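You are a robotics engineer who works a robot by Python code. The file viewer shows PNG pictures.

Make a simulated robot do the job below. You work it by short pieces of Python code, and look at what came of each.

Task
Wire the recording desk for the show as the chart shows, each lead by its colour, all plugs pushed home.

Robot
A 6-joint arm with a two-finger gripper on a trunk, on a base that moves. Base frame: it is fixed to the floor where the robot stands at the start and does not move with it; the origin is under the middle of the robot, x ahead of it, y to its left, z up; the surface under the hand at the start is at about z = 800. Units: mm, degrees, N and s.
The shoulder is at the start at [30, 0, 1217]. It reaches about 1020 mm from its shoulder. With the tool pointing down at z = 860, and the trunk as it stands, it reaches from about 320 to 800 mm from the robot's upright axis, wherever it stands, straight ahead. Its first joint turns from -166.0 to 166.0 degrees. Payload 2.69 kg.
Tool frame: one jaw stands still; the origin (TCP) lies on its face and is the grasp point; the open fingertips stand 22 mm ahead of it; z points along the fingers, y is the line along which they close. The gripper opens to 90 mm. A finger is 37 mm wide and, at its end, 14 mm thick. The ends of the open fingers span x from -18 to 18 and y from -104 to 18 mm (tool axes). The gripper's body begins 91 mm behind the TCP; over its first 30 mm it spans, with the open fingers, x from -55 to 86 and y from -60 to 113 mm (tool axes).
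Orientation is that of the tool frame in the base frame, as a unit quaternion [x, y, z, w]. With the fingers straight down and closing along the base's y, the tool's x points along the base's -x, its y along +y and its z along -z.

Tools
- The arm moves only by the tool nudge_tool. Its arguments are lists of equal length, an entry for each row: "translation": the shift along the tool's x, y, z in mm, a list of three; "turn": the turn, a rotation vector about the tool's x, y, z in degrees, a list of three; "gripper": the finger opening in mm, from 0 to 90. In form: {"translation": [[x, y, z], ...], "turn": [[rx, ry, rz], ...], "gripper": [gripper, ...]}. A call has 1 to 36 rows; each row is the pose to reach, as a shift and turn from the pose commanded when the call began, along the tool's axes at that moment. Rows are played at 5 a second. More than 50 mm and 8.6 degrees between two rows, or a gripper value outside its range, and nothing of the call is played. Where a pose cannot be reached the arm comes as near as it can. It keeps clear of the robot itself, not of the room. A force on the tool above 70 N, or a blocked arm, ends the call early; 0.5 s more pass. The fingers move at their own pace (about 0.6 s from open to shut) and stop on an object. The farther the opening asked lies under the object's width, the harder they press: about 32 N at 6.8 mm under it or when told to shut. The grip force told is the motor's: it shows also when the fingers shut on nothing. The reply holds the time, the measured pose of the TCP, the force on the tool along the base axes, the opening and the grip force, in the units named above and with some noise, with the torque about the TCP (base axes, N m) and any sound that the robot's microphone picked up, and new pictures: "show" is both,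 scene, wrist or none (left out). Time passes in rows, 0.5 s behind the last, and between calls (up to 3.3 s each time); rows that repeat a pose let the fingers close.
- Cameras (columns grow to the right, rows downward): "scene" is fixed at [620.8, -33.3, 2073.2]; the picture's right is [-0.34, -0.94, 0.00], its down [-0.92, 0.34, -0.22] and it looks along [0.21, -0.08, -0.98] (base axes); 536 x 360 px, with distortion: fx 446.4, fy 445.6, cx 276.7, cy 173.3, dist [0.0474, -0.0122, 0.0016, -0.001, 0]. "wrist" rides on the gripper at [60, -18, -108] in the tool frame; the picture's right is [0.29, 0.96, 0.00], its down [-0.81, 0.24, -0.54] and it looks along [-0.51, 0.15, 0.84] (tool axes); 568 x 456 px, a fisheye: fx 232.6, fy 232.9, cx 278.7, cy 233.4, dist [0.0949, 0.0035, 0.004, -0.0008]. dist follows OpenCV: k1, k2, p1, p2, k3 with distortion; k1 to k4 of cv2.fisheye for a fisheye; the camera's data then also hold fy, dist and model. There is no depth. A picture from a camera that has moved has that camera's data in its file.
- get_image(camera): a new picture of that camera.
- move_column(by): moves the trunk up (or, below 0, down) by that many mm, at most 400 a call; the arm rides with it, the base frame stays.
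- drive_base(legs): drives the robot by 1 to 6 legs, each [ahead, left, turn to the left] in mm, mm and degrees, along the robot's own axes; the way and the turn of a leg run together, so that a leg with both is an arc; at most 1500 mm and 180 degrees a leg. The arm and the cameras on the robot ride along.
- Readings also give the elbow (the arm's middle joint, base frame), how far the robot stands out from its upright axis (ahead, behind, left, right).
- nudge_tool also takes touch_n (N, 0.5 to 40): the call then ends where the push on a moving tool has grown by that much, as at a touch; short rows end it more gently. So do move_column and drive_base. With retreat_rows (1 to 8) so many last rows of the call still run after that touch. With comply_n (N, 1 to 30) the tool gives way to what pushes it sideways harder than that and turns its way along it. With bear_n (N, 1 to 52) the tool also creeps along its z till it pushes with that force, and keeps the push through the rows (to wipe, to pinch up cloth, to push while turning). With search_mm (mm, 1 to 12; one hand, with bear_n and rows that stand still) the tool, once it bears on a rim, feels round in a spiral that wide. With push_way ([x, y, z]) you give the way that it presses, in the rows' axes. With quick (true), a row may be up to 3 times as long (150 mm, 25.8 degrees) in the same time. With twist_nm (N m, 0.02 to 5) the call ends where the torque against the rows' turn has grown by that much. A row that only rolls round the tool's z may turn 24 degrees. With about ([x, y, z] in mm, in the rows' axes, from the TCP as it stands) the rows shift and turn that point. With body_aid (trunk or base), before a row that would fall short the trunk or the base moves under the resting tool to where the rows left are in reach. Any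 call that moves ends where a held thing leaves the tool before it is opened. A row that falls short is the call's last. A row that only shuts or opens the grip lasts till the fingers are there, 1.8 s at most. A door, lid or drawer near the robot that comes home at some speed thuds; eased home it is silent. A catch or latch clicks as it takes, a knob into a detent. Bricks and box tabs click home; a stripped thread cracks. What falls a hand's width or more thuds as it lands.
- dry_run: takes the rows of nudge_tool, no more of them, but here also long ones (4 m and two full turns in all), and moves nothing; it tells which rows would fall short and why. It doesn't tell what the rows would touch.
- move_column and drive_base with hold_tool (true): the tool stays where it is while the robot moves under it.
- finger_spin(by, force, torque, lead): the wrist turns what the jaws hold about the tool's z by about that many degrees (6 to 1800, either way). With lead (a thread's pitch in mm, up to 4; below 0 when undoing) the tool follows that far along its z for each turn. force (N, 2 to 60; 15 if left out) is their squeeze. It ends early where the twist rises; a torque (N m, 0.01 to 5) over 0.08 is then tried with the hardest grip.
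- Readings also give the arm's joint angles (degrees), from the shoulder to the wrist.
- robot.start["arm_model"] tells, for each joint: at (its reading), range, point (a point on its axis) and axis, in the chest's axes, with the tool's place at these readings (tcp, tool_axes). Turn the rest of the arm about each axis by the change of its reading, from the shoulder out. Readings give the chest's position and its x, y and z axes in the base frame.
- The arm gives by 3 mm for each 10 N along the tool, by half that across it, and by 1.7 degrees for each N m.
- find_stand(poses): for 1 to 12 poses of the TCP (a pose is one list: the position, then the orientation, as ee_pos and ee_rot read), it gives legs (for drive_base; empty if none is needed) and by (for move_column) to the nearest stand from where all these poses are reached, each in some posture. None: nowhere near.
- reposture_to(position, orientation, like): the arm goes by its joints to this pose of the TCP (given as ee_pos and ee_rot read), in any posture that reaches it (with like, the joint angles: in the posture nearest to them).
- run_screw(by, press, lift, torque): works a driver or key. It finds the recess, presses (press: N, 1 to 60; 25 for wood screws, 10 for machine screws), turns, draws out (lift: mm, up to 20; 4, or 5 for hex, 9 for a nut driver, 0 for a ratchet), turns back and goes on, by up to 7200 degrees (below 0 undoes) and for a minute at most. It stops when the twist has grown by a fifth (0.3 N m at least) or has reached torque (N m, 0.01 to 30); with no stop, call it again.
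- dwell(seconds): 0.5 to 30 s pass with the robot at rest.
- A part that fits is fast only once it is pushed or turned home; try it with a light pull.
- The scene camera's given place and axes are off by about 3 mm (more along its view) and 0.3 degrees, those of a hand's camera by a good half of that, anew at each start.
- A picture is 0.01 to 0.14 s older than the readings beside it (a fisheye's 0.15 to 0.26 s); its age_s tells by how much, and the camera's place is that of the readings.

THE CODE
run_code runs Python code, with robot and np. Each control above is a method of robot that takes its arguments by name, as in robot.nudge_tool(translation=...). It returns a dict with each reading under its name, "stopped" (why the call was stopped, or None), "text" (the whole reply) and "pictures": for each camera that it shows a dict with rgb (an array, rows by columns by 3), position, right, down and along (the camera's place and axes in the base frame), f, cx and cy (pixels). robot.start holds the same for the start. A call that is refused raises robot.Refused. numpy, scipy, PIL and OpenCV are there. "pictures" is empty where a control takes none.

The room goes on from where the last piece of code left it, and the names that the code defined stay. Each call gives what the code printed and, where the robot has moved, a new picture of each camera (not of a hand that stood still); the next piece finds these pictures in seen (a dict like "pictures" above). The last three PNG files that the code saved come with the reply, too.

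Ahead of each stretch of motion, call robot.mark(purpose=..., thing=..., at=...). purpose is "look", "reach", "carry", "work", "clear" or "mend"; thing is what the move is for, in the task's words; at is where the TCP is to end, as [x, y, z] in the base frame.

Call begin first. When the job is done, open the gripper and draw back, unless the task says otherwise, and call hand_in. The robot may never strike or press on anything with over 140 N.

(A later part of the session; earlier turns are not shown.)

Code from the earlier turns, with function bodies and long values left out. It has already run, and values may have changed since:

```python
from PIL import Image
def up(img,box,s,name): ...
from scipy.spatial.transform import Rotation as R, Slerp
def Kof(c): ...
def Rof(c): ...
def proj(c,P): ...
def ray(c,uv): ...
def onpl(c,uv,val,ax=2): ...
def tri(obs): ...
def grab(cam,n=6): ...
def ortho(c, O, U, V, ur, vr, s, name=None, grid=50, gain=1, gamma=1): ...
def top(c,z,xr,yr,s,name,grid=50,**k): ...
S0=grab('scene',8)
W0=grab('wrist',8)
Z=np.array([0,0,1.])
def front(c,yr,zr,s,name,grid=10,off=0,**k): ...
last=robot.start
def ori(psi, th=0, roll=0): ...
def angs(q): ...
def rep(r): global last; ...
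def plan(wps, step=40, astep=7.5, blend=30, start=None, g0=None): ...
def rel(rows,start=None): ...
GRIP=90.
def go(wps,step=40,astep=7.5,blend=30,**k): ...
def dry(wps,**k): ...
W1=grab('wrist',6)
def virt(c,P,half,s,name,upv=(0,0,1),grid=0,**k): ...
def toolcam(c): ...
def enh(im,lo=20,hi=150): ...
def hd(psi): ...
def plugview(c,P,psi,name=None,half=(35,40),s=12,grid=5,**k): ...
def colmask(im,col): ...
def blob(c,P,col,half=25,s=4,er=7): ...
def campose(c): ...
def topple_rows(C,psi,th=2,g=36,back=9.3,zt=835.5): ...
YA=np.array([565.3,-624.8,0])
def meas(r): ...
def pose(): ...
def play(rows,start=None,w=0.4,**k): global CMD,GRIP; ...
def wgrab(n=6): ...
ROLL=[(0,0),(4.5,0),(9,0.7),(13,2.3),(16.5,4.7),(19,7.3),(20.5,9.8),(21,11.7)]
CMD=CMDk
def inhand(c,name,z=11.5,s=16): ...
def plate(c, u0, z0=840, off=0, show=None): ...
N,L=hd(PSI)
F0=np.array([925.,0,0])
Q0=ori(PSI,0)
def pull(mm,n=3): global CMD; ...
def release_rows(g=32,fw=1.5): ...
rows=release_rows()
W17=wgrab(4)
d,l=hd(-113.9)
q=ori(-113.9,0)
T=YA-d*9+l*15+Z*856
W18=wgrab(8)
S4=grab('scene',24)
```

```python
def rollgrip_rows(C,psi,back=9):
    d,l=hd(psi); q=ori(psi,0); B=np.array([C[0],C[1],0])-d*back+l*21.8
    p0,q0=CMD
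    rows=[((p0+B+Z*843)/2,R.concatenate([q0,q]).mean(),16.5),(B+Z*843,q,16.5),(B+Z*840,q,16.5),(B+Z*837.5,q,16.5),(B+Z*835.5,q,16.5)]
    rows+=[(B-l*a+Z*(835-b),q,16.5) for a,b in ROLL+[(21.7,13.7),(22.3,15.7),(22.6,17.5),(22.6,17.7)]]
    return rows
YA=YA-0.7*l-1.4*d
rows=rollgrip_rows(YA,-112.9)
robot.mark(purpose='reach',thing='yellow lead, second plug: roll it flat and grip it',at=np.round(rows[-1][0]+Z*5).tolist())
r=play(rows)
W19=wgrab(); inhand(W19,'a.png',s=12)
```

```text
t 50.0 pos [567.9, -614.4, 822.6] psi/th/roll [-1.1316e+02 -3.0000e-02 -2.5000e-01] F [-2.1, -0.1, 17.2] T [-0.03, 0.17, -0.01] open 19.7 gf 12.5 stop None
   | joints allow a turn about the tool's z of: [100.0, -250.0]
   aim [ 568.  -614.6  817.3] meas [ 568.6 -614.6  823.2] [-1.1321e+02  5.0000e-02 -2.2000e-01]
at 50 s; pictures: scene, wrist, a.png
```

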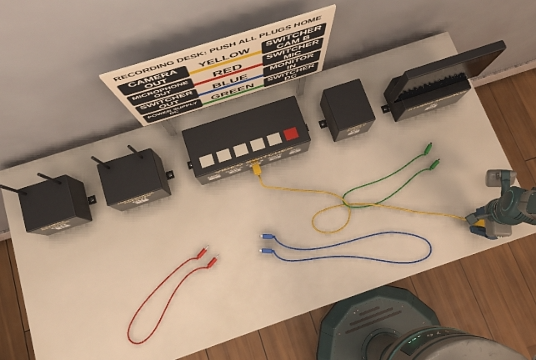

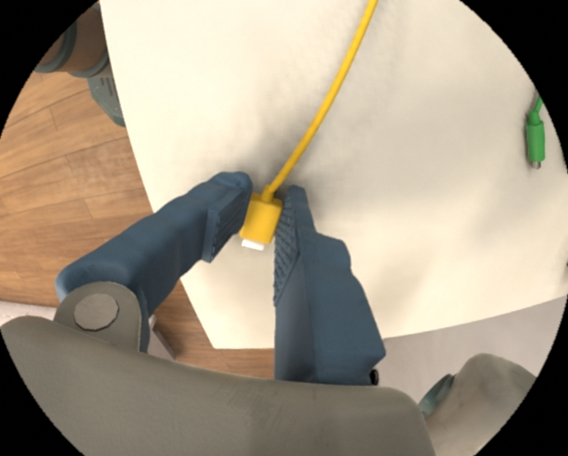

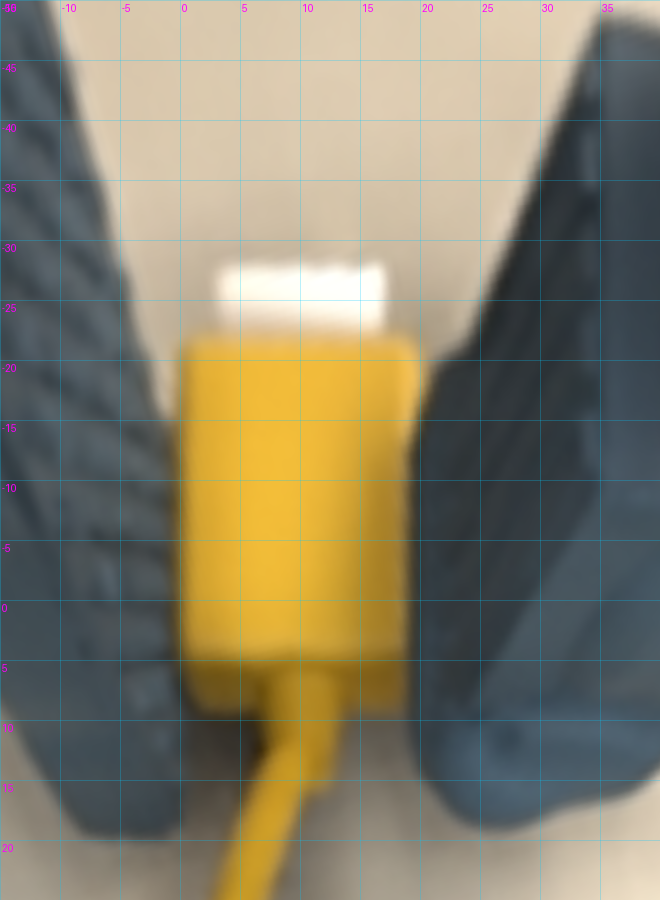

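```python
def lift_rows(g=10):
    P,q=CMD
    return [(P-Z*0.5,q,g),(P-Z*0.5,q,g),(P+Z*5,q,g),(P+Z*16,q,g)]
robot.mark(purpose='carry',thing='yellow lead: draw it out of the green loop',at=[520,-810,900])
rows=lift_rows()
rows+=plan([([560,-650,875],CMD[1],10),([520,-810,900],CMD[1],10)],step=32,start=rows[-1][:2],g0=10)
r=play(rows)
S5=grab('scene',8); top(S5,802,(450,960),(-850,0),1.8,'a.png')
W20=wgrab(); inhand(W20,'b.png',s=12)
```

```text
t 53.2 pos [518.8, -810.5, 898.6] psi/th/roll [-1.1316e+02 -9.0000e-02 -3.5000e-01] F [-0.1, 0.1, -0.5] T [-0.04, -0.02, -0.03] open 19.5 gf 31.9 stop None
   | joints allow a turn about the tool's z of: [110.0, -230.0]
   aim [ 520. -810.  900.] meas [ 519.2 -810.5  899. ] [-1.1312e+02  1.0000e-02 -2.3000e-01]
at 53 s; pictures: scene, wrist, a.png, b.png
```

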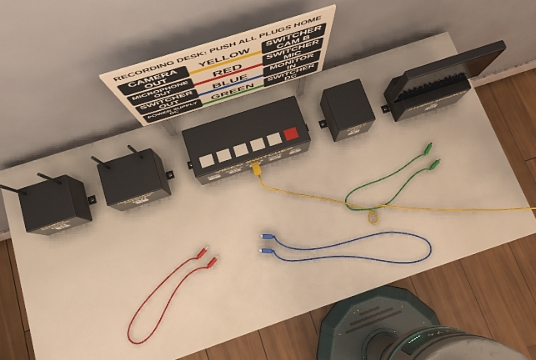

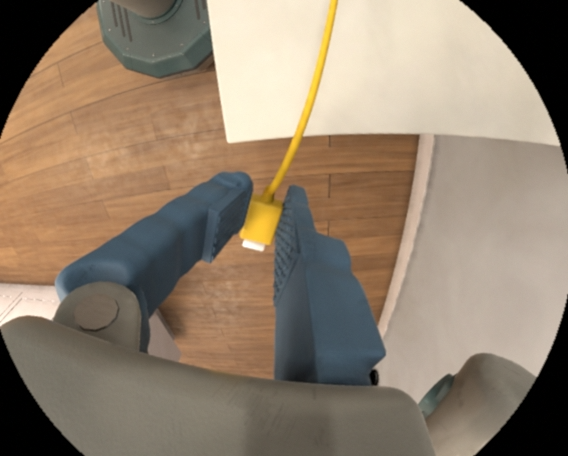

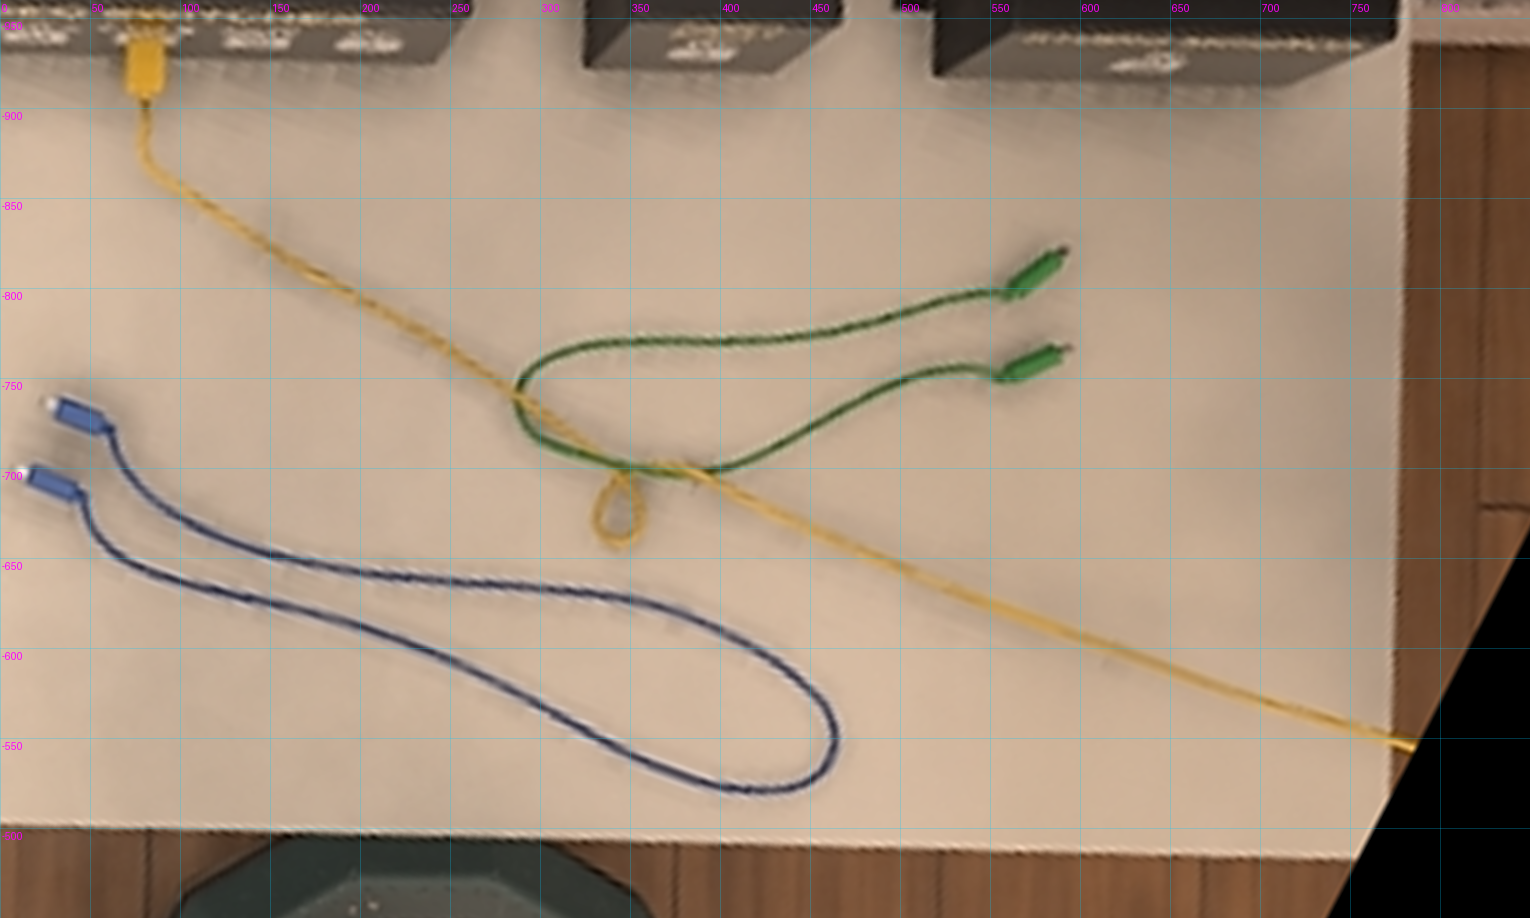

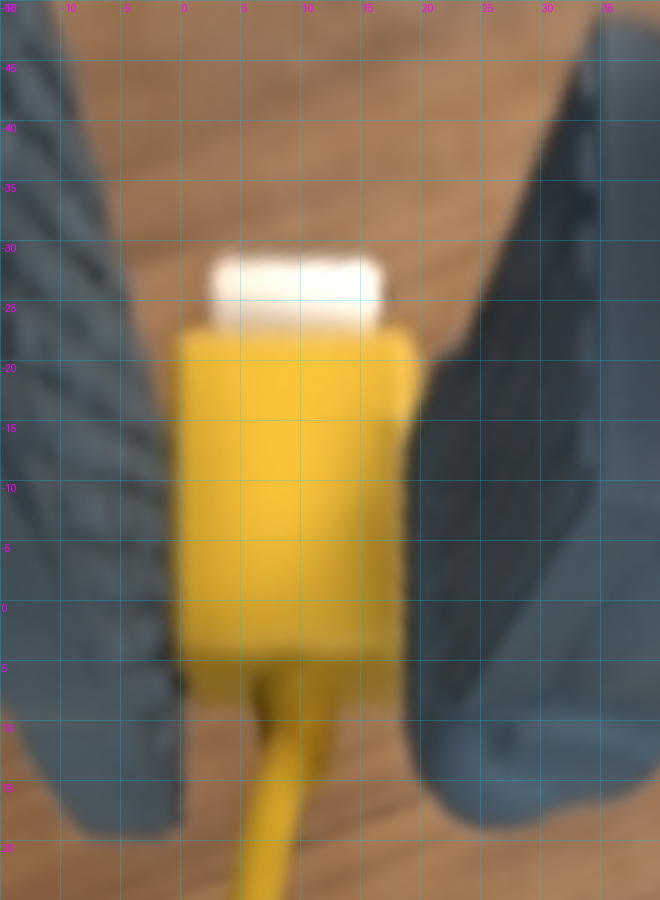

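```python
robot.mark(purpose='carry',thing='yellow lead: draw it out of the green loop',at=[490,-875,945])
r=go([([490,-875,945],CMD[1],10)],step=20,touch_n=3.5)
S6=grab('scene',12); top(S6,802,(600,960),(-620,-40),2.8,'a.png')
```

```text
t 57.0 pos [491.8, -875.1, 944.7] psi/th/roll [-1.1316e+02 -9.0000e-02 -3.5000e-01] F [0.8, -0.4, 0.5] T [0.02, -0.02, 0.01] open 19.5 gf 31.7 stop None
   | joints allow a turn about the tool's z of: [120.0, -220.0]
   aim [ 490. -875.  945.] meas [ 492.6 -875.5  945.5] [-1.1313e+02 -4.0000e-02 -3.0000e-01]
at 59 s; pictures: scene, wrist, a.png
```

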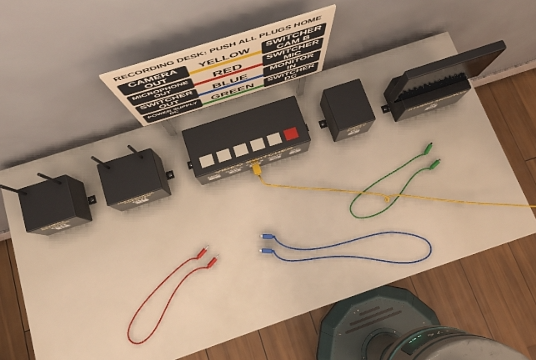

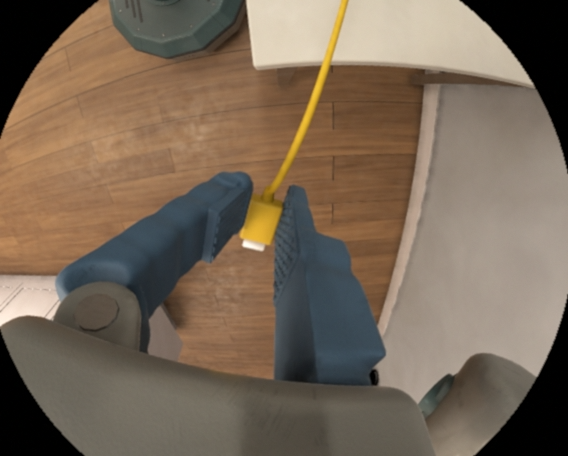

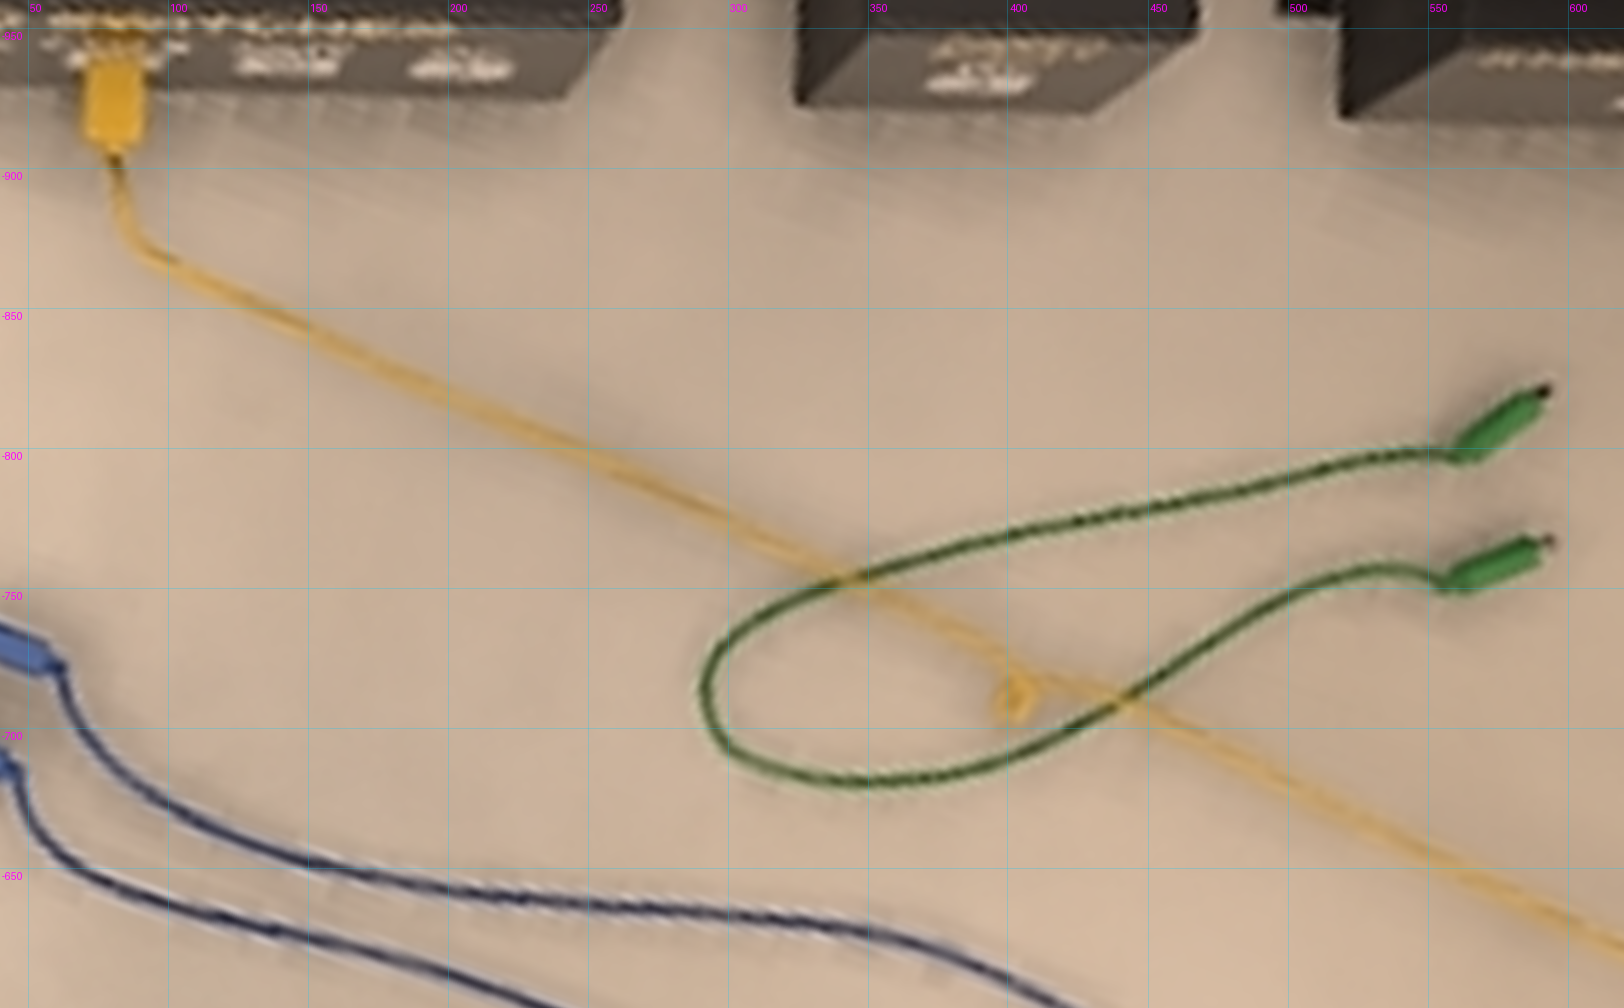

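```python
def drive(legs,**k):
    global CMD
    r=rep(robot.drive_base(legs=legs,**k)); CMD=meas(r); print('   base',r['robot x, y, heading']); return r
front(W0,(400,560),(790,920),5,'c.png')
robot.mark(purpose='carry',thing='yellow plug to camera OUT',at=[875,478,861])
wp=[([700,-560,1090],ori(-70,0),10),([825,-110,1040],Q0,10)]
dry(wp)
r=go(wp,step=45,blend=90)
if not r['stopped']:
    drive([[10,560,0]])
S7=grab('scene',6); top(S7,802,(450,1000),(-700,620),1.3,'a.png')
W21=wgrab(); front(W21,(200,560),(790,920),4.5,'b.png')
```

```text
24 rows: every row is in reach
t 64.3 pos [823.3, -109.0, 1040.9] psi/th/roll [-1.38  0.11  0.  ] F [0.3, -0.6, 0.0] T [0.0, 0.01, 0.0] open 19.5 gf 31.5 stop None
   | joints allow a turn about the tool's z of: [150.0, -190.0]
   aim [ 825. -110. 1040.] meas [ 823.2 -108.6 1040.9] [-1.28  0.15  0.07]
t 67.5 pos [832.0, 449.3, 1041.6] psi/th/roll [-1.26 -0.    0.11] F [-0.3, -0.3, -0.2] T [0.03, -0.02, -0.01] open 19.5 gf 31.9 stop None
   base [187.8, 224.6, 0.2]
at 68 s; pictures: scene, wrist, c.png, a.png, b.png
```

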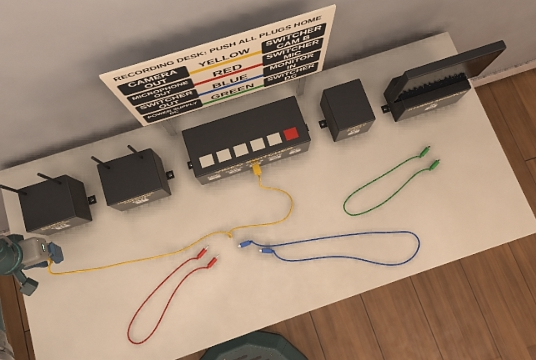

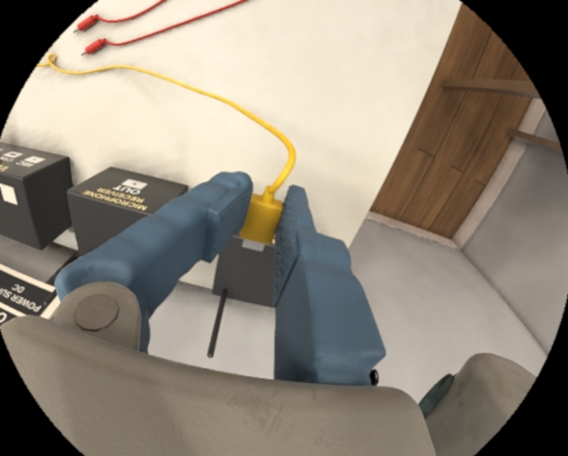

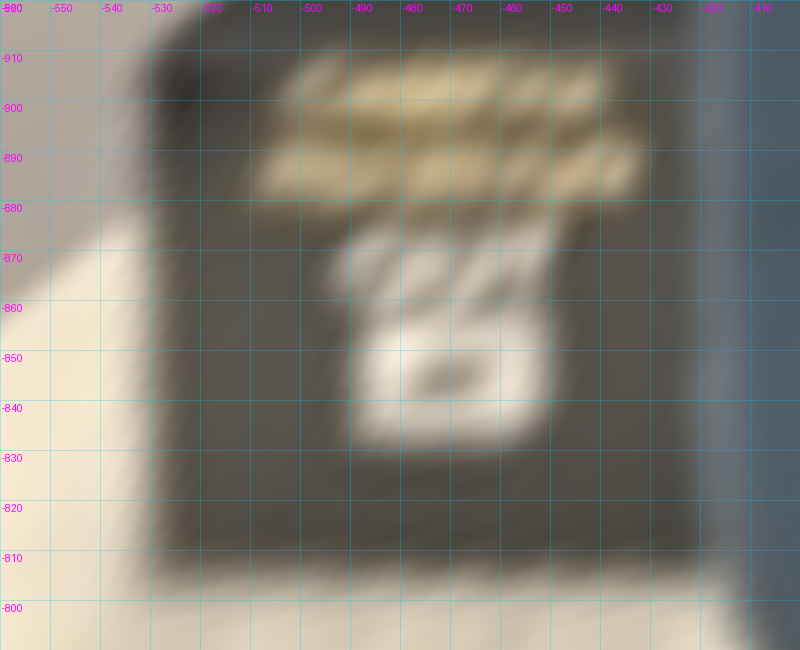

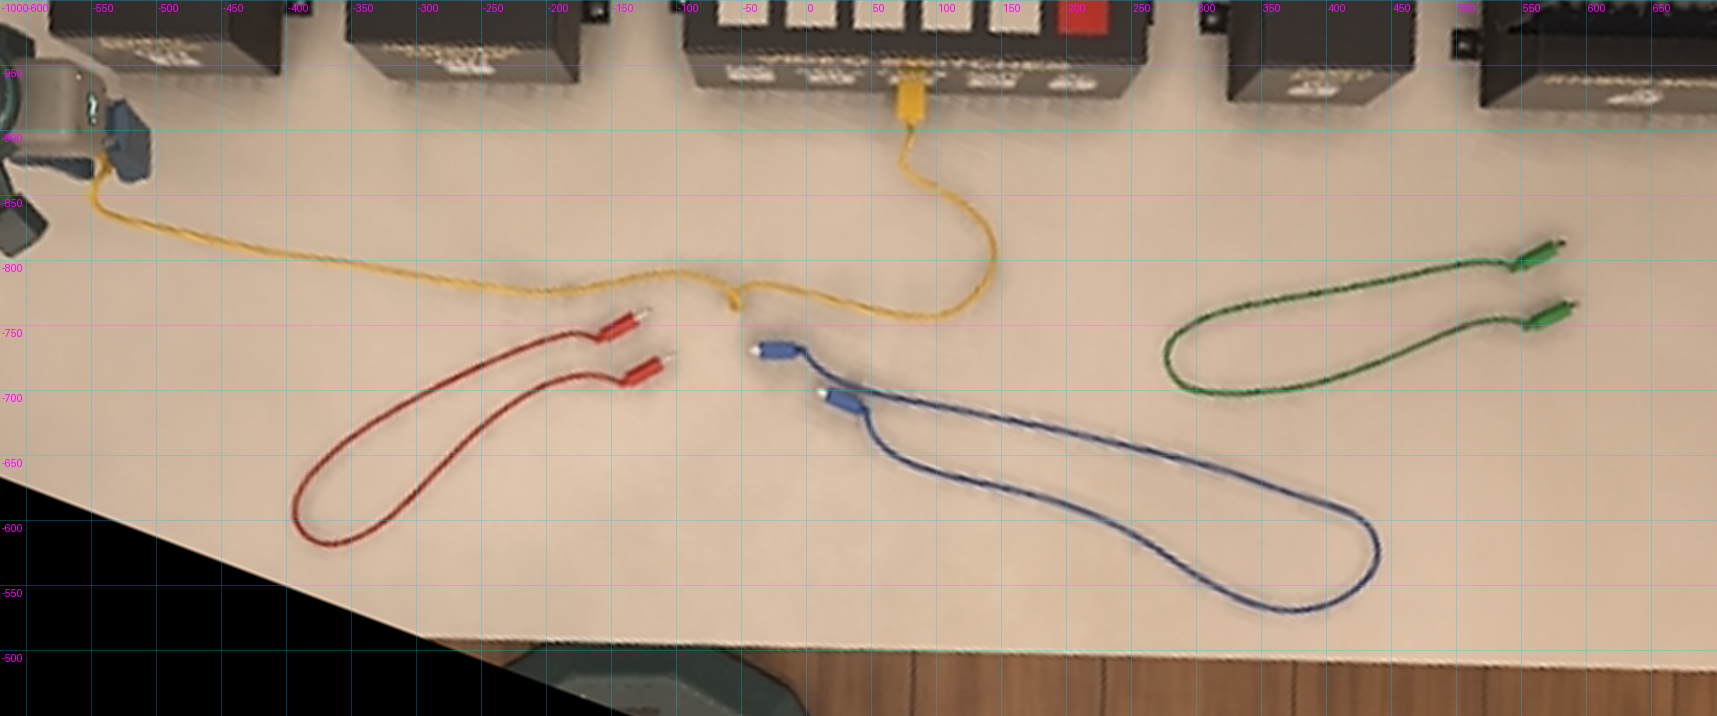

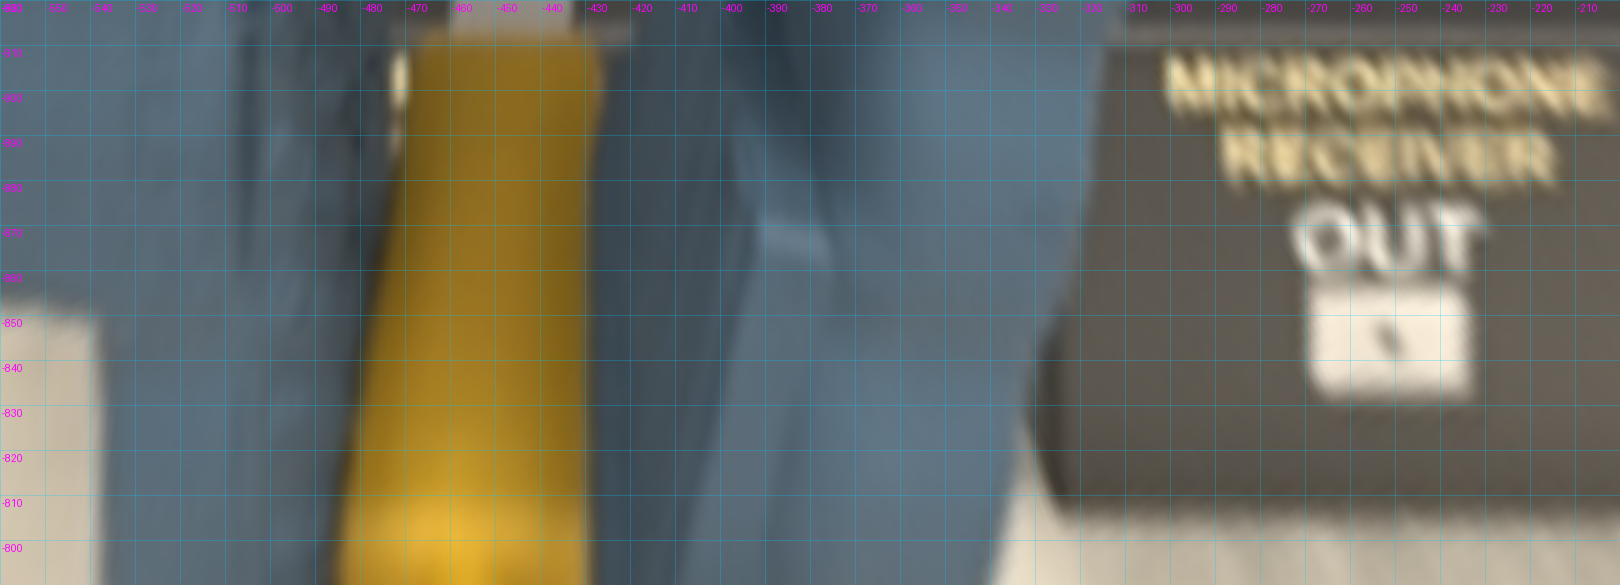

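```python
T=F0+L*(470+9.6)-N*46+Z*861.7
r=go([(T-N*22+Z*30,Q0,10),(T,Q0,10)],step=35,blend=15)
W22=wgrab(8); P,uv=plate(W22,470,844.5); print(P, CMD[1].inv().apply(P-CMD[0]))
front(W22,(410,530),(800,915),9,'a.png',grid=5)
inhand(W22,'b.png',z=17,s=12)
```

```text
t 70.4 pos [891.8, 479.2, 861.8] psi/th/roll [-1.26 -0.    0.  ] F [-0.1, -0.5, 0.5] T [-0.02, 0.04, 0.05] open 19.5 gf 32.1 stop None
   | joints allow a turn about the tool's z of: [150.0, -190.0]
   aim [890.3 480.6 861.7] meas [892.  480.  862.2] [-1.17  0.11  0.04]
hole u,z 472.44 846.69 size 15.2 5.9
[936.13058213 472.30915484 846.68976705] [-44.6998287   -6.85757885  15.43322705]
at 70 s; pictures: scene, wrist, a.png, b.png
```

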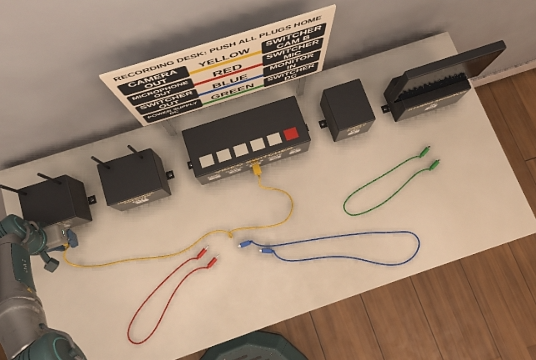

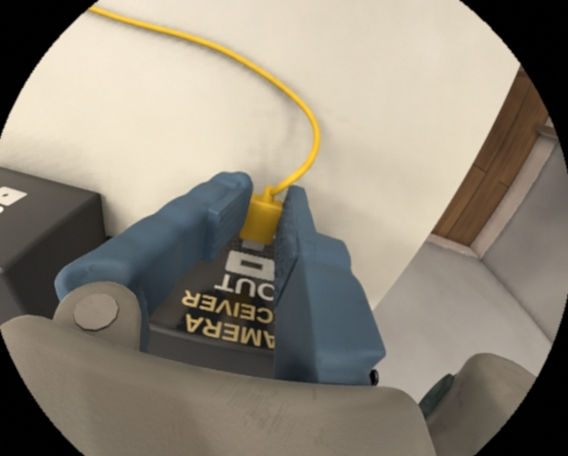

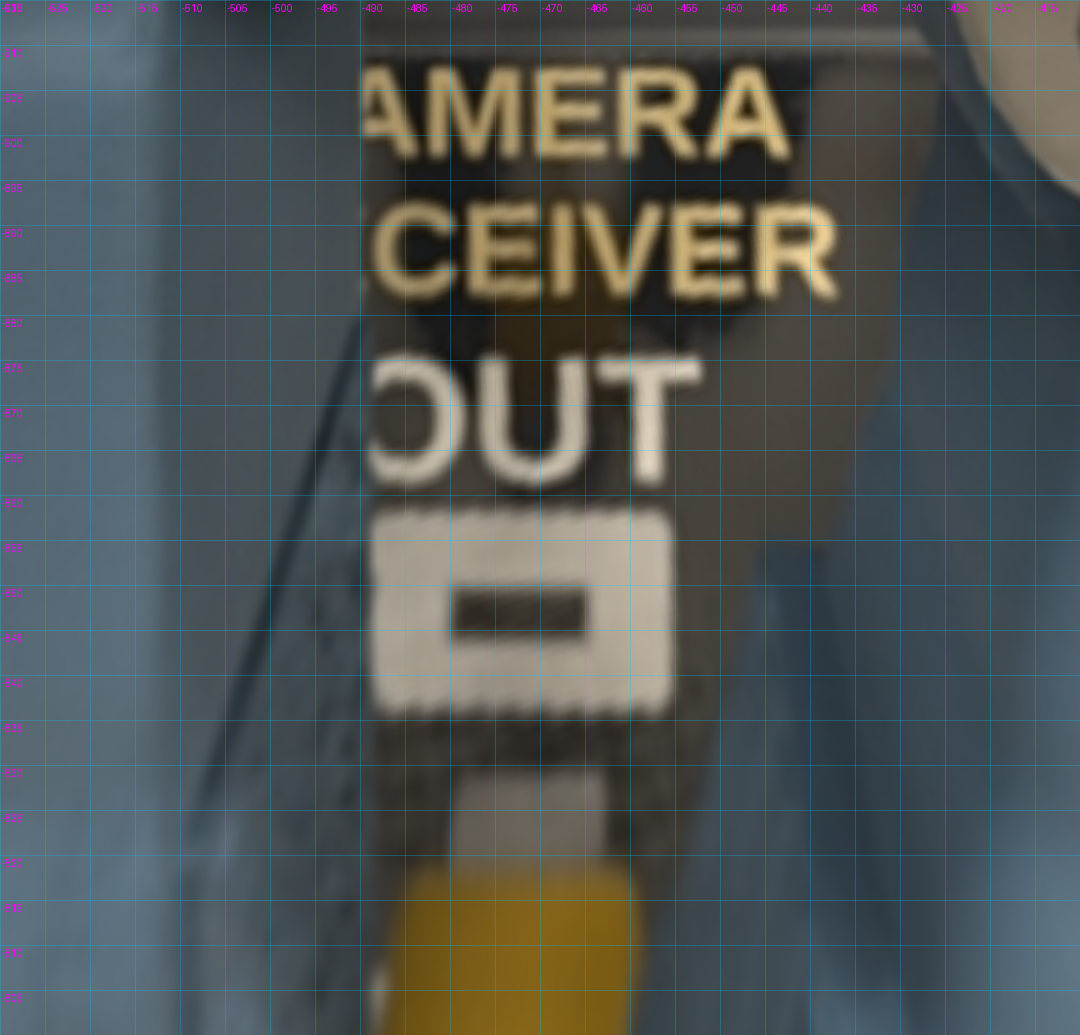

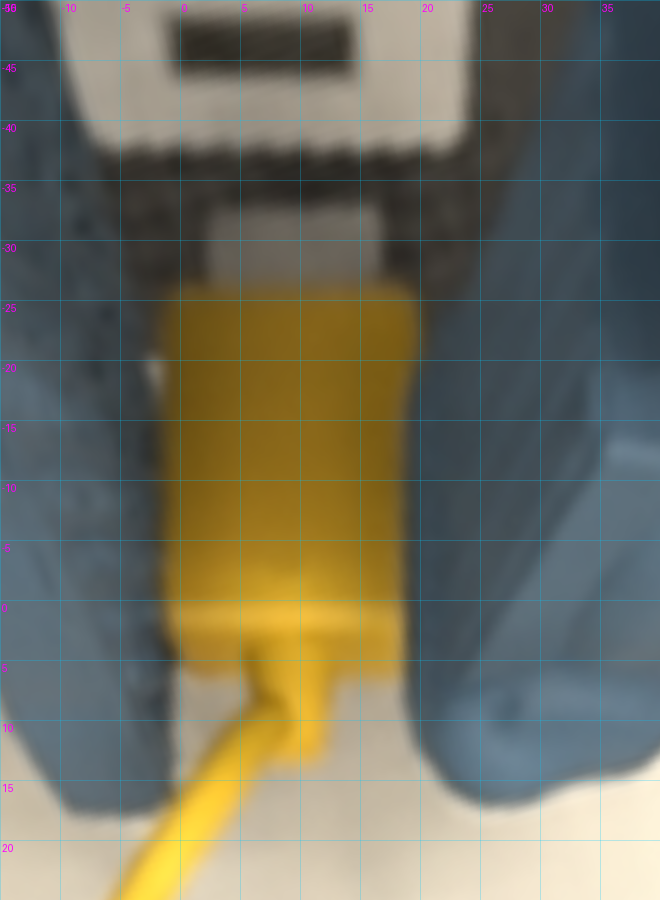

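```python
def insert(dl,dz,gap,home,f=15,extra=6):
    # shift by dl (left), dz (up) over the free gap, then push along the tool's forward axis
    p0,q0=CMD; F=-q0.apply([1,0,0]); F[2]=0; F/=np.linalg.norm(F); S=np.cross(Z,F)*dl+Z*dz
    rows=[]; a0=max(gap-3.5,0); n=int(np.ceil(a0/4.5))
    for i in range(1,n+1): rows.append((p0+S*min(1,i/max(n-1,1))+F*a0*i/n,q0,GRIP))
    for a in np.arange(a0+1.6,home+extra+0.1,1.6): rows.append((p0+S+F*a,q0,GRIP))
    m0=meas(last)[0]
    r=play(rows,touch_n=f); print('   travel',round((CMD[0]-m0)@F,1),'of',home); return r
robot.mark(purpose='work',thing='yellow plug into camera OUT',at=[915,482,862])
r=insert(2.9,-0.2,14.8,23.9)
W23=wgrab(6); inhand(W23,'a.png',z=17,s=12)
```

```text
t 73.0 pos [905.8, 482.7, 861.3] psi/th/roll [-1.26 -0.34  0.11] F [-3.4, -0.2, -1.0] T [0.01, 0.09, 0.04] open 19.5 gf 32.1 stop stopped in row 10: the force on the tool changed by as much as was asked; the commanded pose now lies on the row's line, as far along as the tool got
   | joints allow a turn about the tool's z of: [150.0, -190.0]
   | stopped in row 10: the force on the tool changed by as much as was asked; the commanded pose now lies on the row's line, as far along as the tool got
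   aim [920.5 482.4 861.9] meas [906.1 483.1 861.3] [-1.29 -0.34  0.16]
   travel 14.1 of 23.9
at 73 s; pictures: scene, wrist, a.png
```

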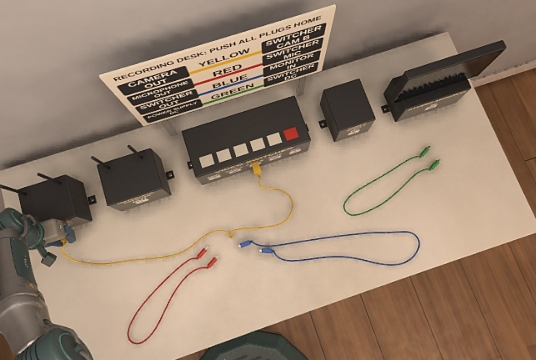

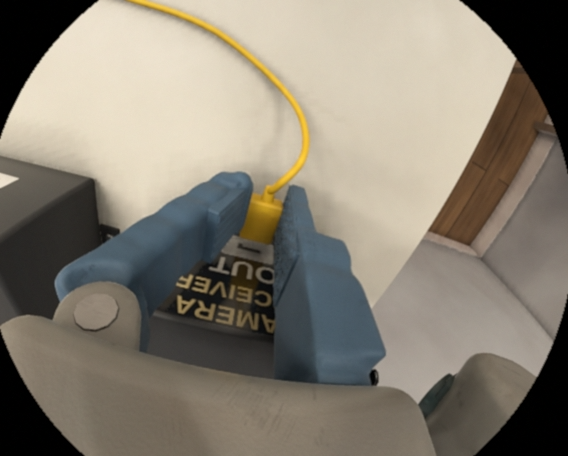

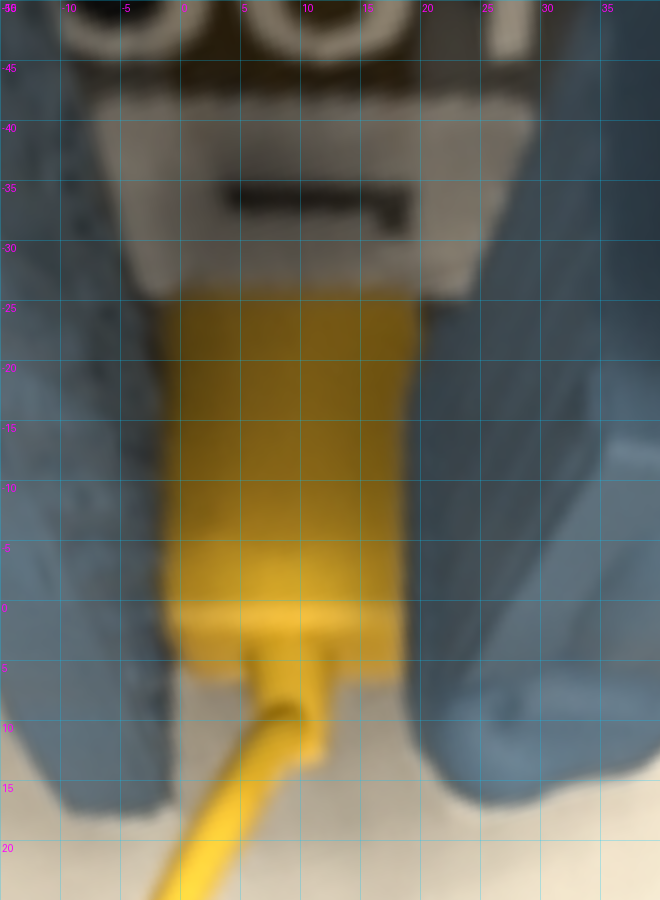

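```python
robot.mark(purpose='mend',thing='yellow plug: line up with camera OUT',at=[905,481,862.5])
p0,q0=CMD
r=play([(p0-N*2.5-L*0.7+Z*0.5,q0,10),(p0-N*2.5-L*1.9+Z*1.3,q0,10)])
W24=wgrab(8); Image.fromarray(enh(inhand(W24,None,z=17,s=16),5,140)).save('a.png'); inhand(W24,'b.png',z=17,s=16)
```

```text
t 73.7 pos [903.4, 481.9, 863.8] psi/th/roll [-1.26  0.   -0.11] F [0.3, -0.2, 0.2] T [-0.03, 0.0, 0.0] open 19.5 gf 31.6 stop None
   | joints allow a turn about the tool's z of: [150.0, -190.0]
   aim [903.6 481.2 862.6] meas [903.8 481.8 863.8] [-1.26  0.12 -0.05]
at 74 s; pictures: scene, wrist, a.png, b.png
```

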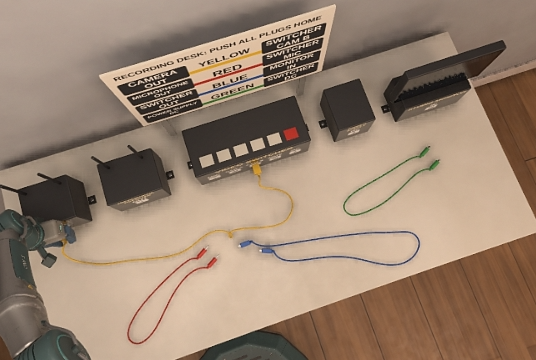

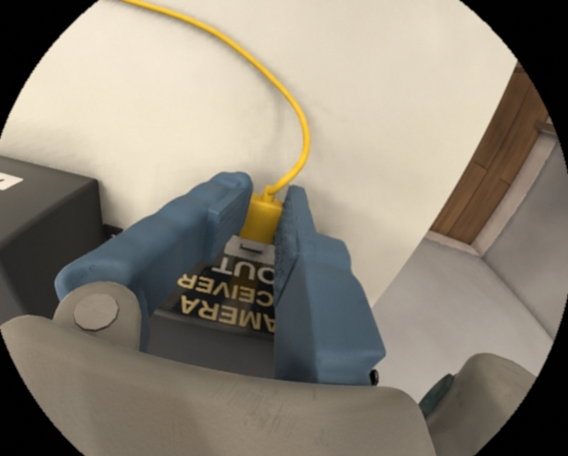

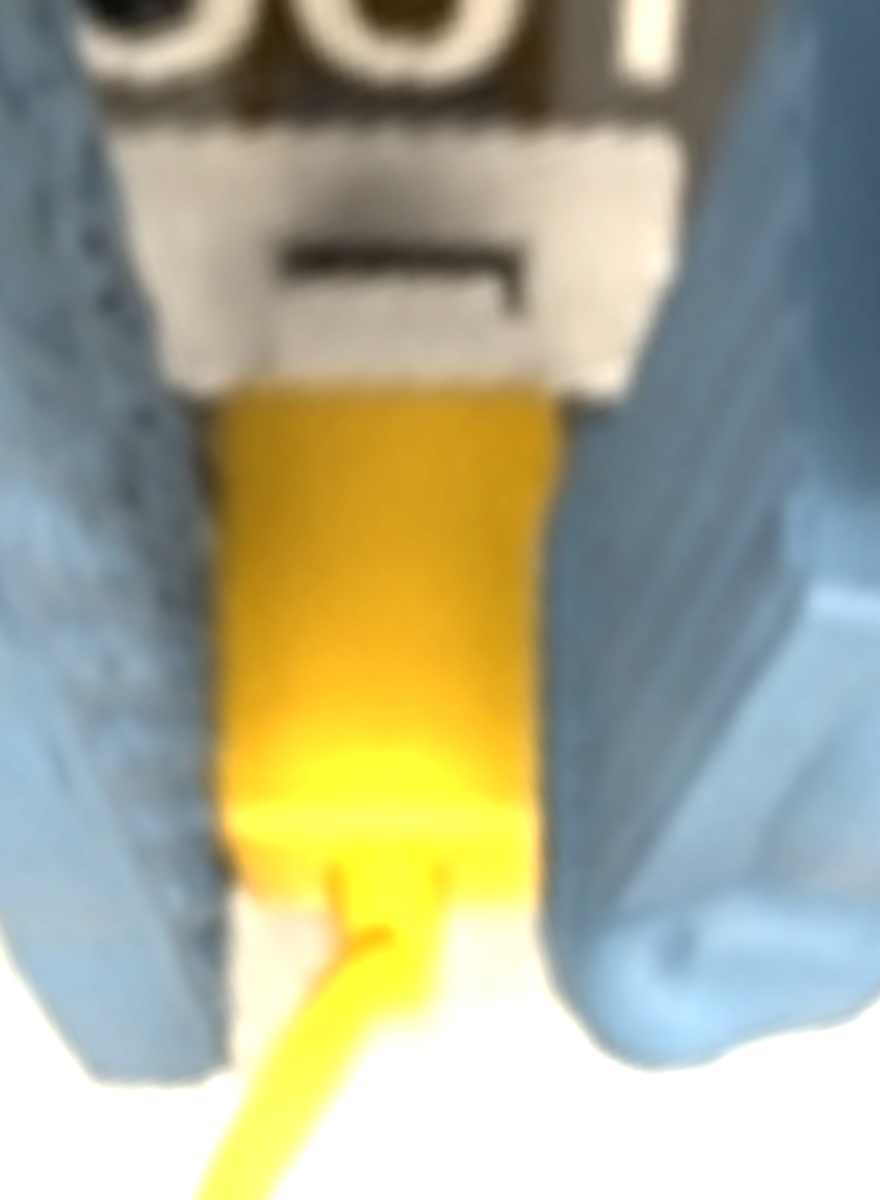

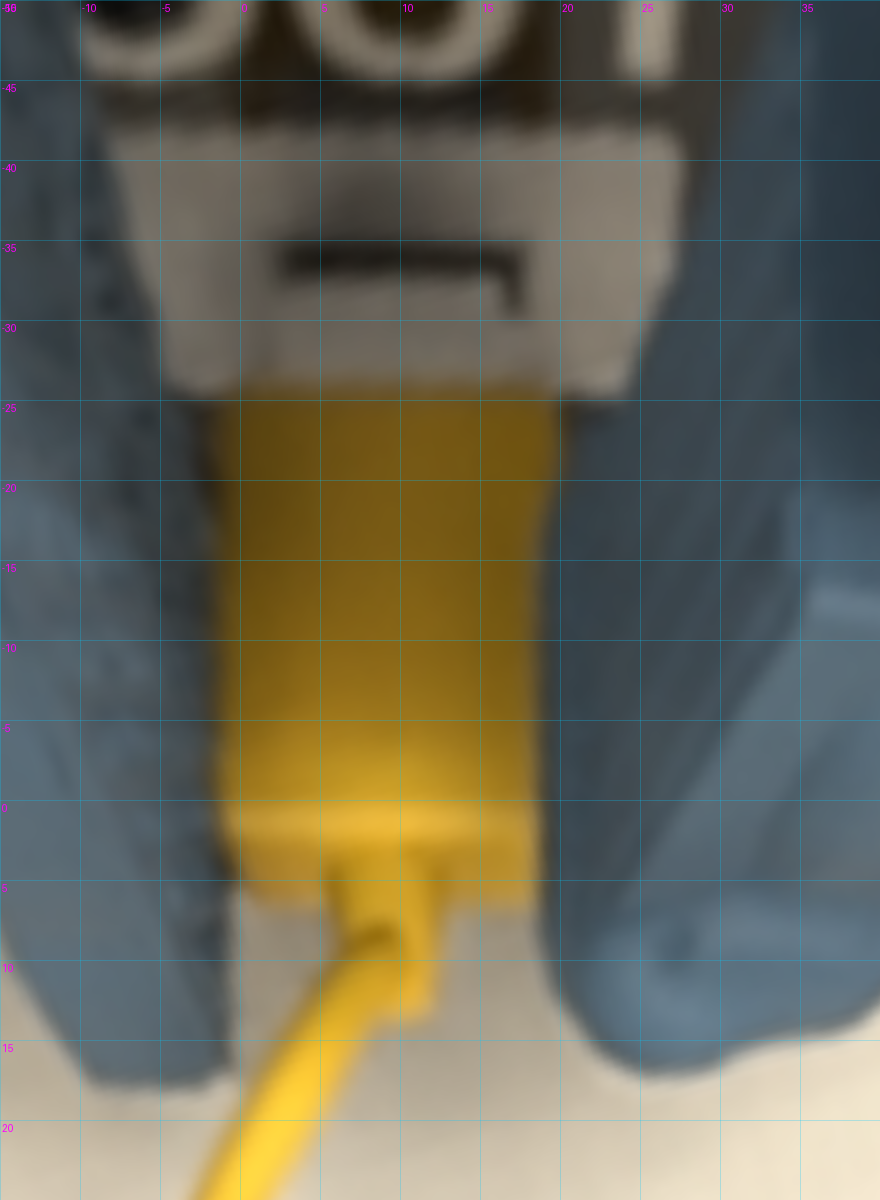

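```python
def press(f=16,search=2.5,n=3):
    global CMD
    m0=meas(last)[0]; way=CMD[1].inv().apply(N)
    r=rep(robot.nudge_tool(translation=[[0,0,0]]*n,turn=[[0,0,0]]*n,gripper=[GRIP]*n,bear_n=f,search_mm=search,push_way=way.tolist()))
    CMD=meas(r); dd=CMD[0]-m0; print('   went',np.round([dd@N,dd@L,dd[2]],1)); return r
robot.mark(purpose='work',thing='yellow plug into camera OUT',at=[915,481,862.5])
r=press()
W25=wgrab(6); inhand(W25,'a.png',z=17,s=12)
```

```text
t 77.3 pos [916.2, 480.3, 863.5] psi/th/roll [-2.29 -2.4  -0.16] F [-3.1, -0.8, 2.2] T [-0.06, -0.06, 0.01] open 19.5 gf 31.6 stop stopped in row 3: it sank and bears again, or is held from two sides; the commanded pose is now the measured one
   | mean force: [-6.75, 0.44, 0.78]
   | joints allow a turn about the tool's z of: [150.0, -190.0]
   | the tool went since the first touch: [7.1, -0.2, 0.9]
   | heard: snap
   | stopped in row 3: it sank and bears again, or is held from two sides; the commanded pose is now the measured one
   went [12.4 -0.5 -0.2]
at 77 s; pictures: scene, wrist, a.png
```

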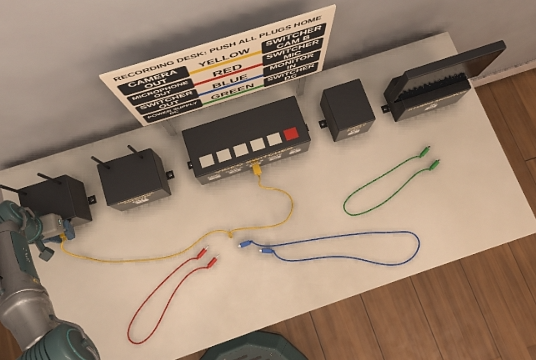

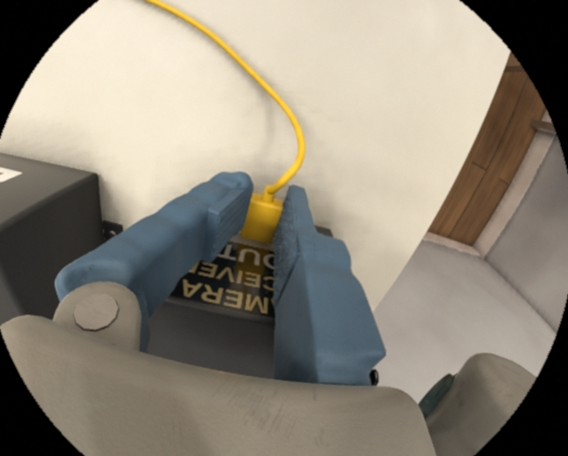

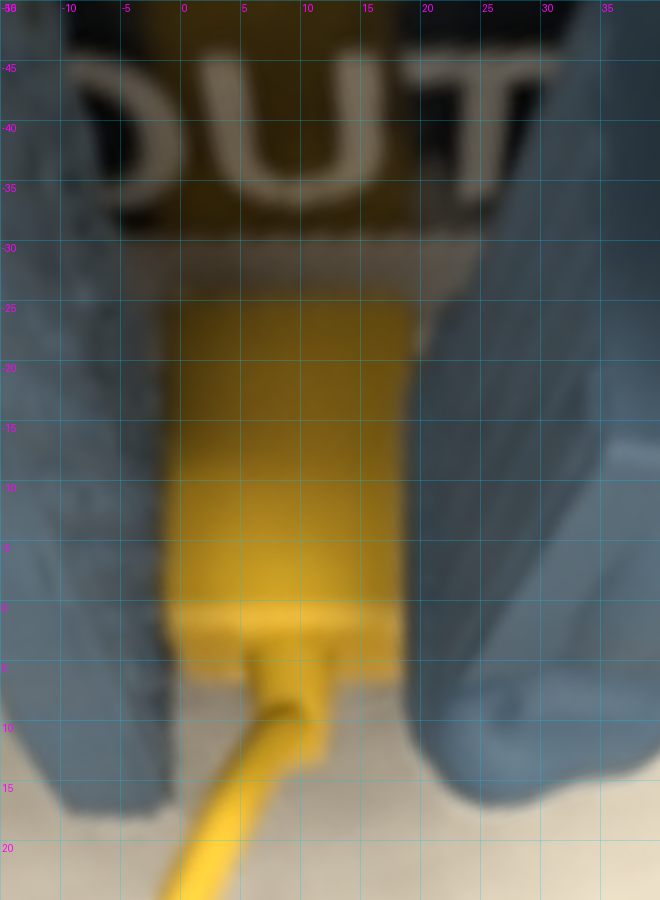

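```python
mv,f=pull(2.6,2)
if mv<0.6 and f>2:
    rows=release_rows()
    robot.mark(purpose='clear',thing='yellow plug in camera OUT',at=np.round(rows[-1][0]).tolist())
    play(rows); W26=wgrab(4); virt(W26,[920,472,845],(60,45),8,'b.png')
    R2=np.array([711,125,805.5]); q=ori(-60.3,0,18); T=R2-q.apply([-9.3,-9,42])
    robot.mark(purpose='reach',thing='red lead, first plug',at=np.round(T).tolist())
    go([([800,330,930],ori(-25,0,6),20),(R2-q.apply([-9.3,-9,75]),q,15),(T,q,15)])
    W27=wgrab(8)
    plugview(W27,R2,-60.3,'a.png',half=(55,40),s=12)
```

```text
t 78.0 pos [916.1, 480.2, 863.4] psi/th/roll [-2.17 -2.06 -0.15] F [3.4, -0.5, 0.0] T [-0.01, -0.04, 0.02] open 19.5 gf 31.1 stop None
   | joints allow a turn about the tool's z of: [150.0, -190.0]
   moved back -0.24 pull 3.4
t 79.6 pos [900.3, 483.8, 918.3] psi/th/roll [-2.17 -1.94 -0.15] F [-0.3, -0.4, 0.0] T [-0.02, 0.01, 0.01] open 32.0 gf 0.1 stop None
   | joints allow a turn about the tool's z of: [150.0, -190.0]
   aim [903.  484.  918.2] meas [900.7 484.2 918.7] [-2.18 -1.96 -0.08]
t 82.7 pos [700.4, 129.6, 849.5] psi/th/roll [-59.92  -0.24  17.92] F [0.0, -0.1, 0.1] T [0.02, 0.03, 0.02] open 14.7 gf 0.0 stop None
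   | joints allow a turn about the tool's z of: [240.0, -110.0]
   aim [702.6 130.9 848.2] meas [700.3 129.4 849.3] [-59.96  -0.2   17.98]
at 83 s; pictures: scene, wrist, b.png, a.png
```

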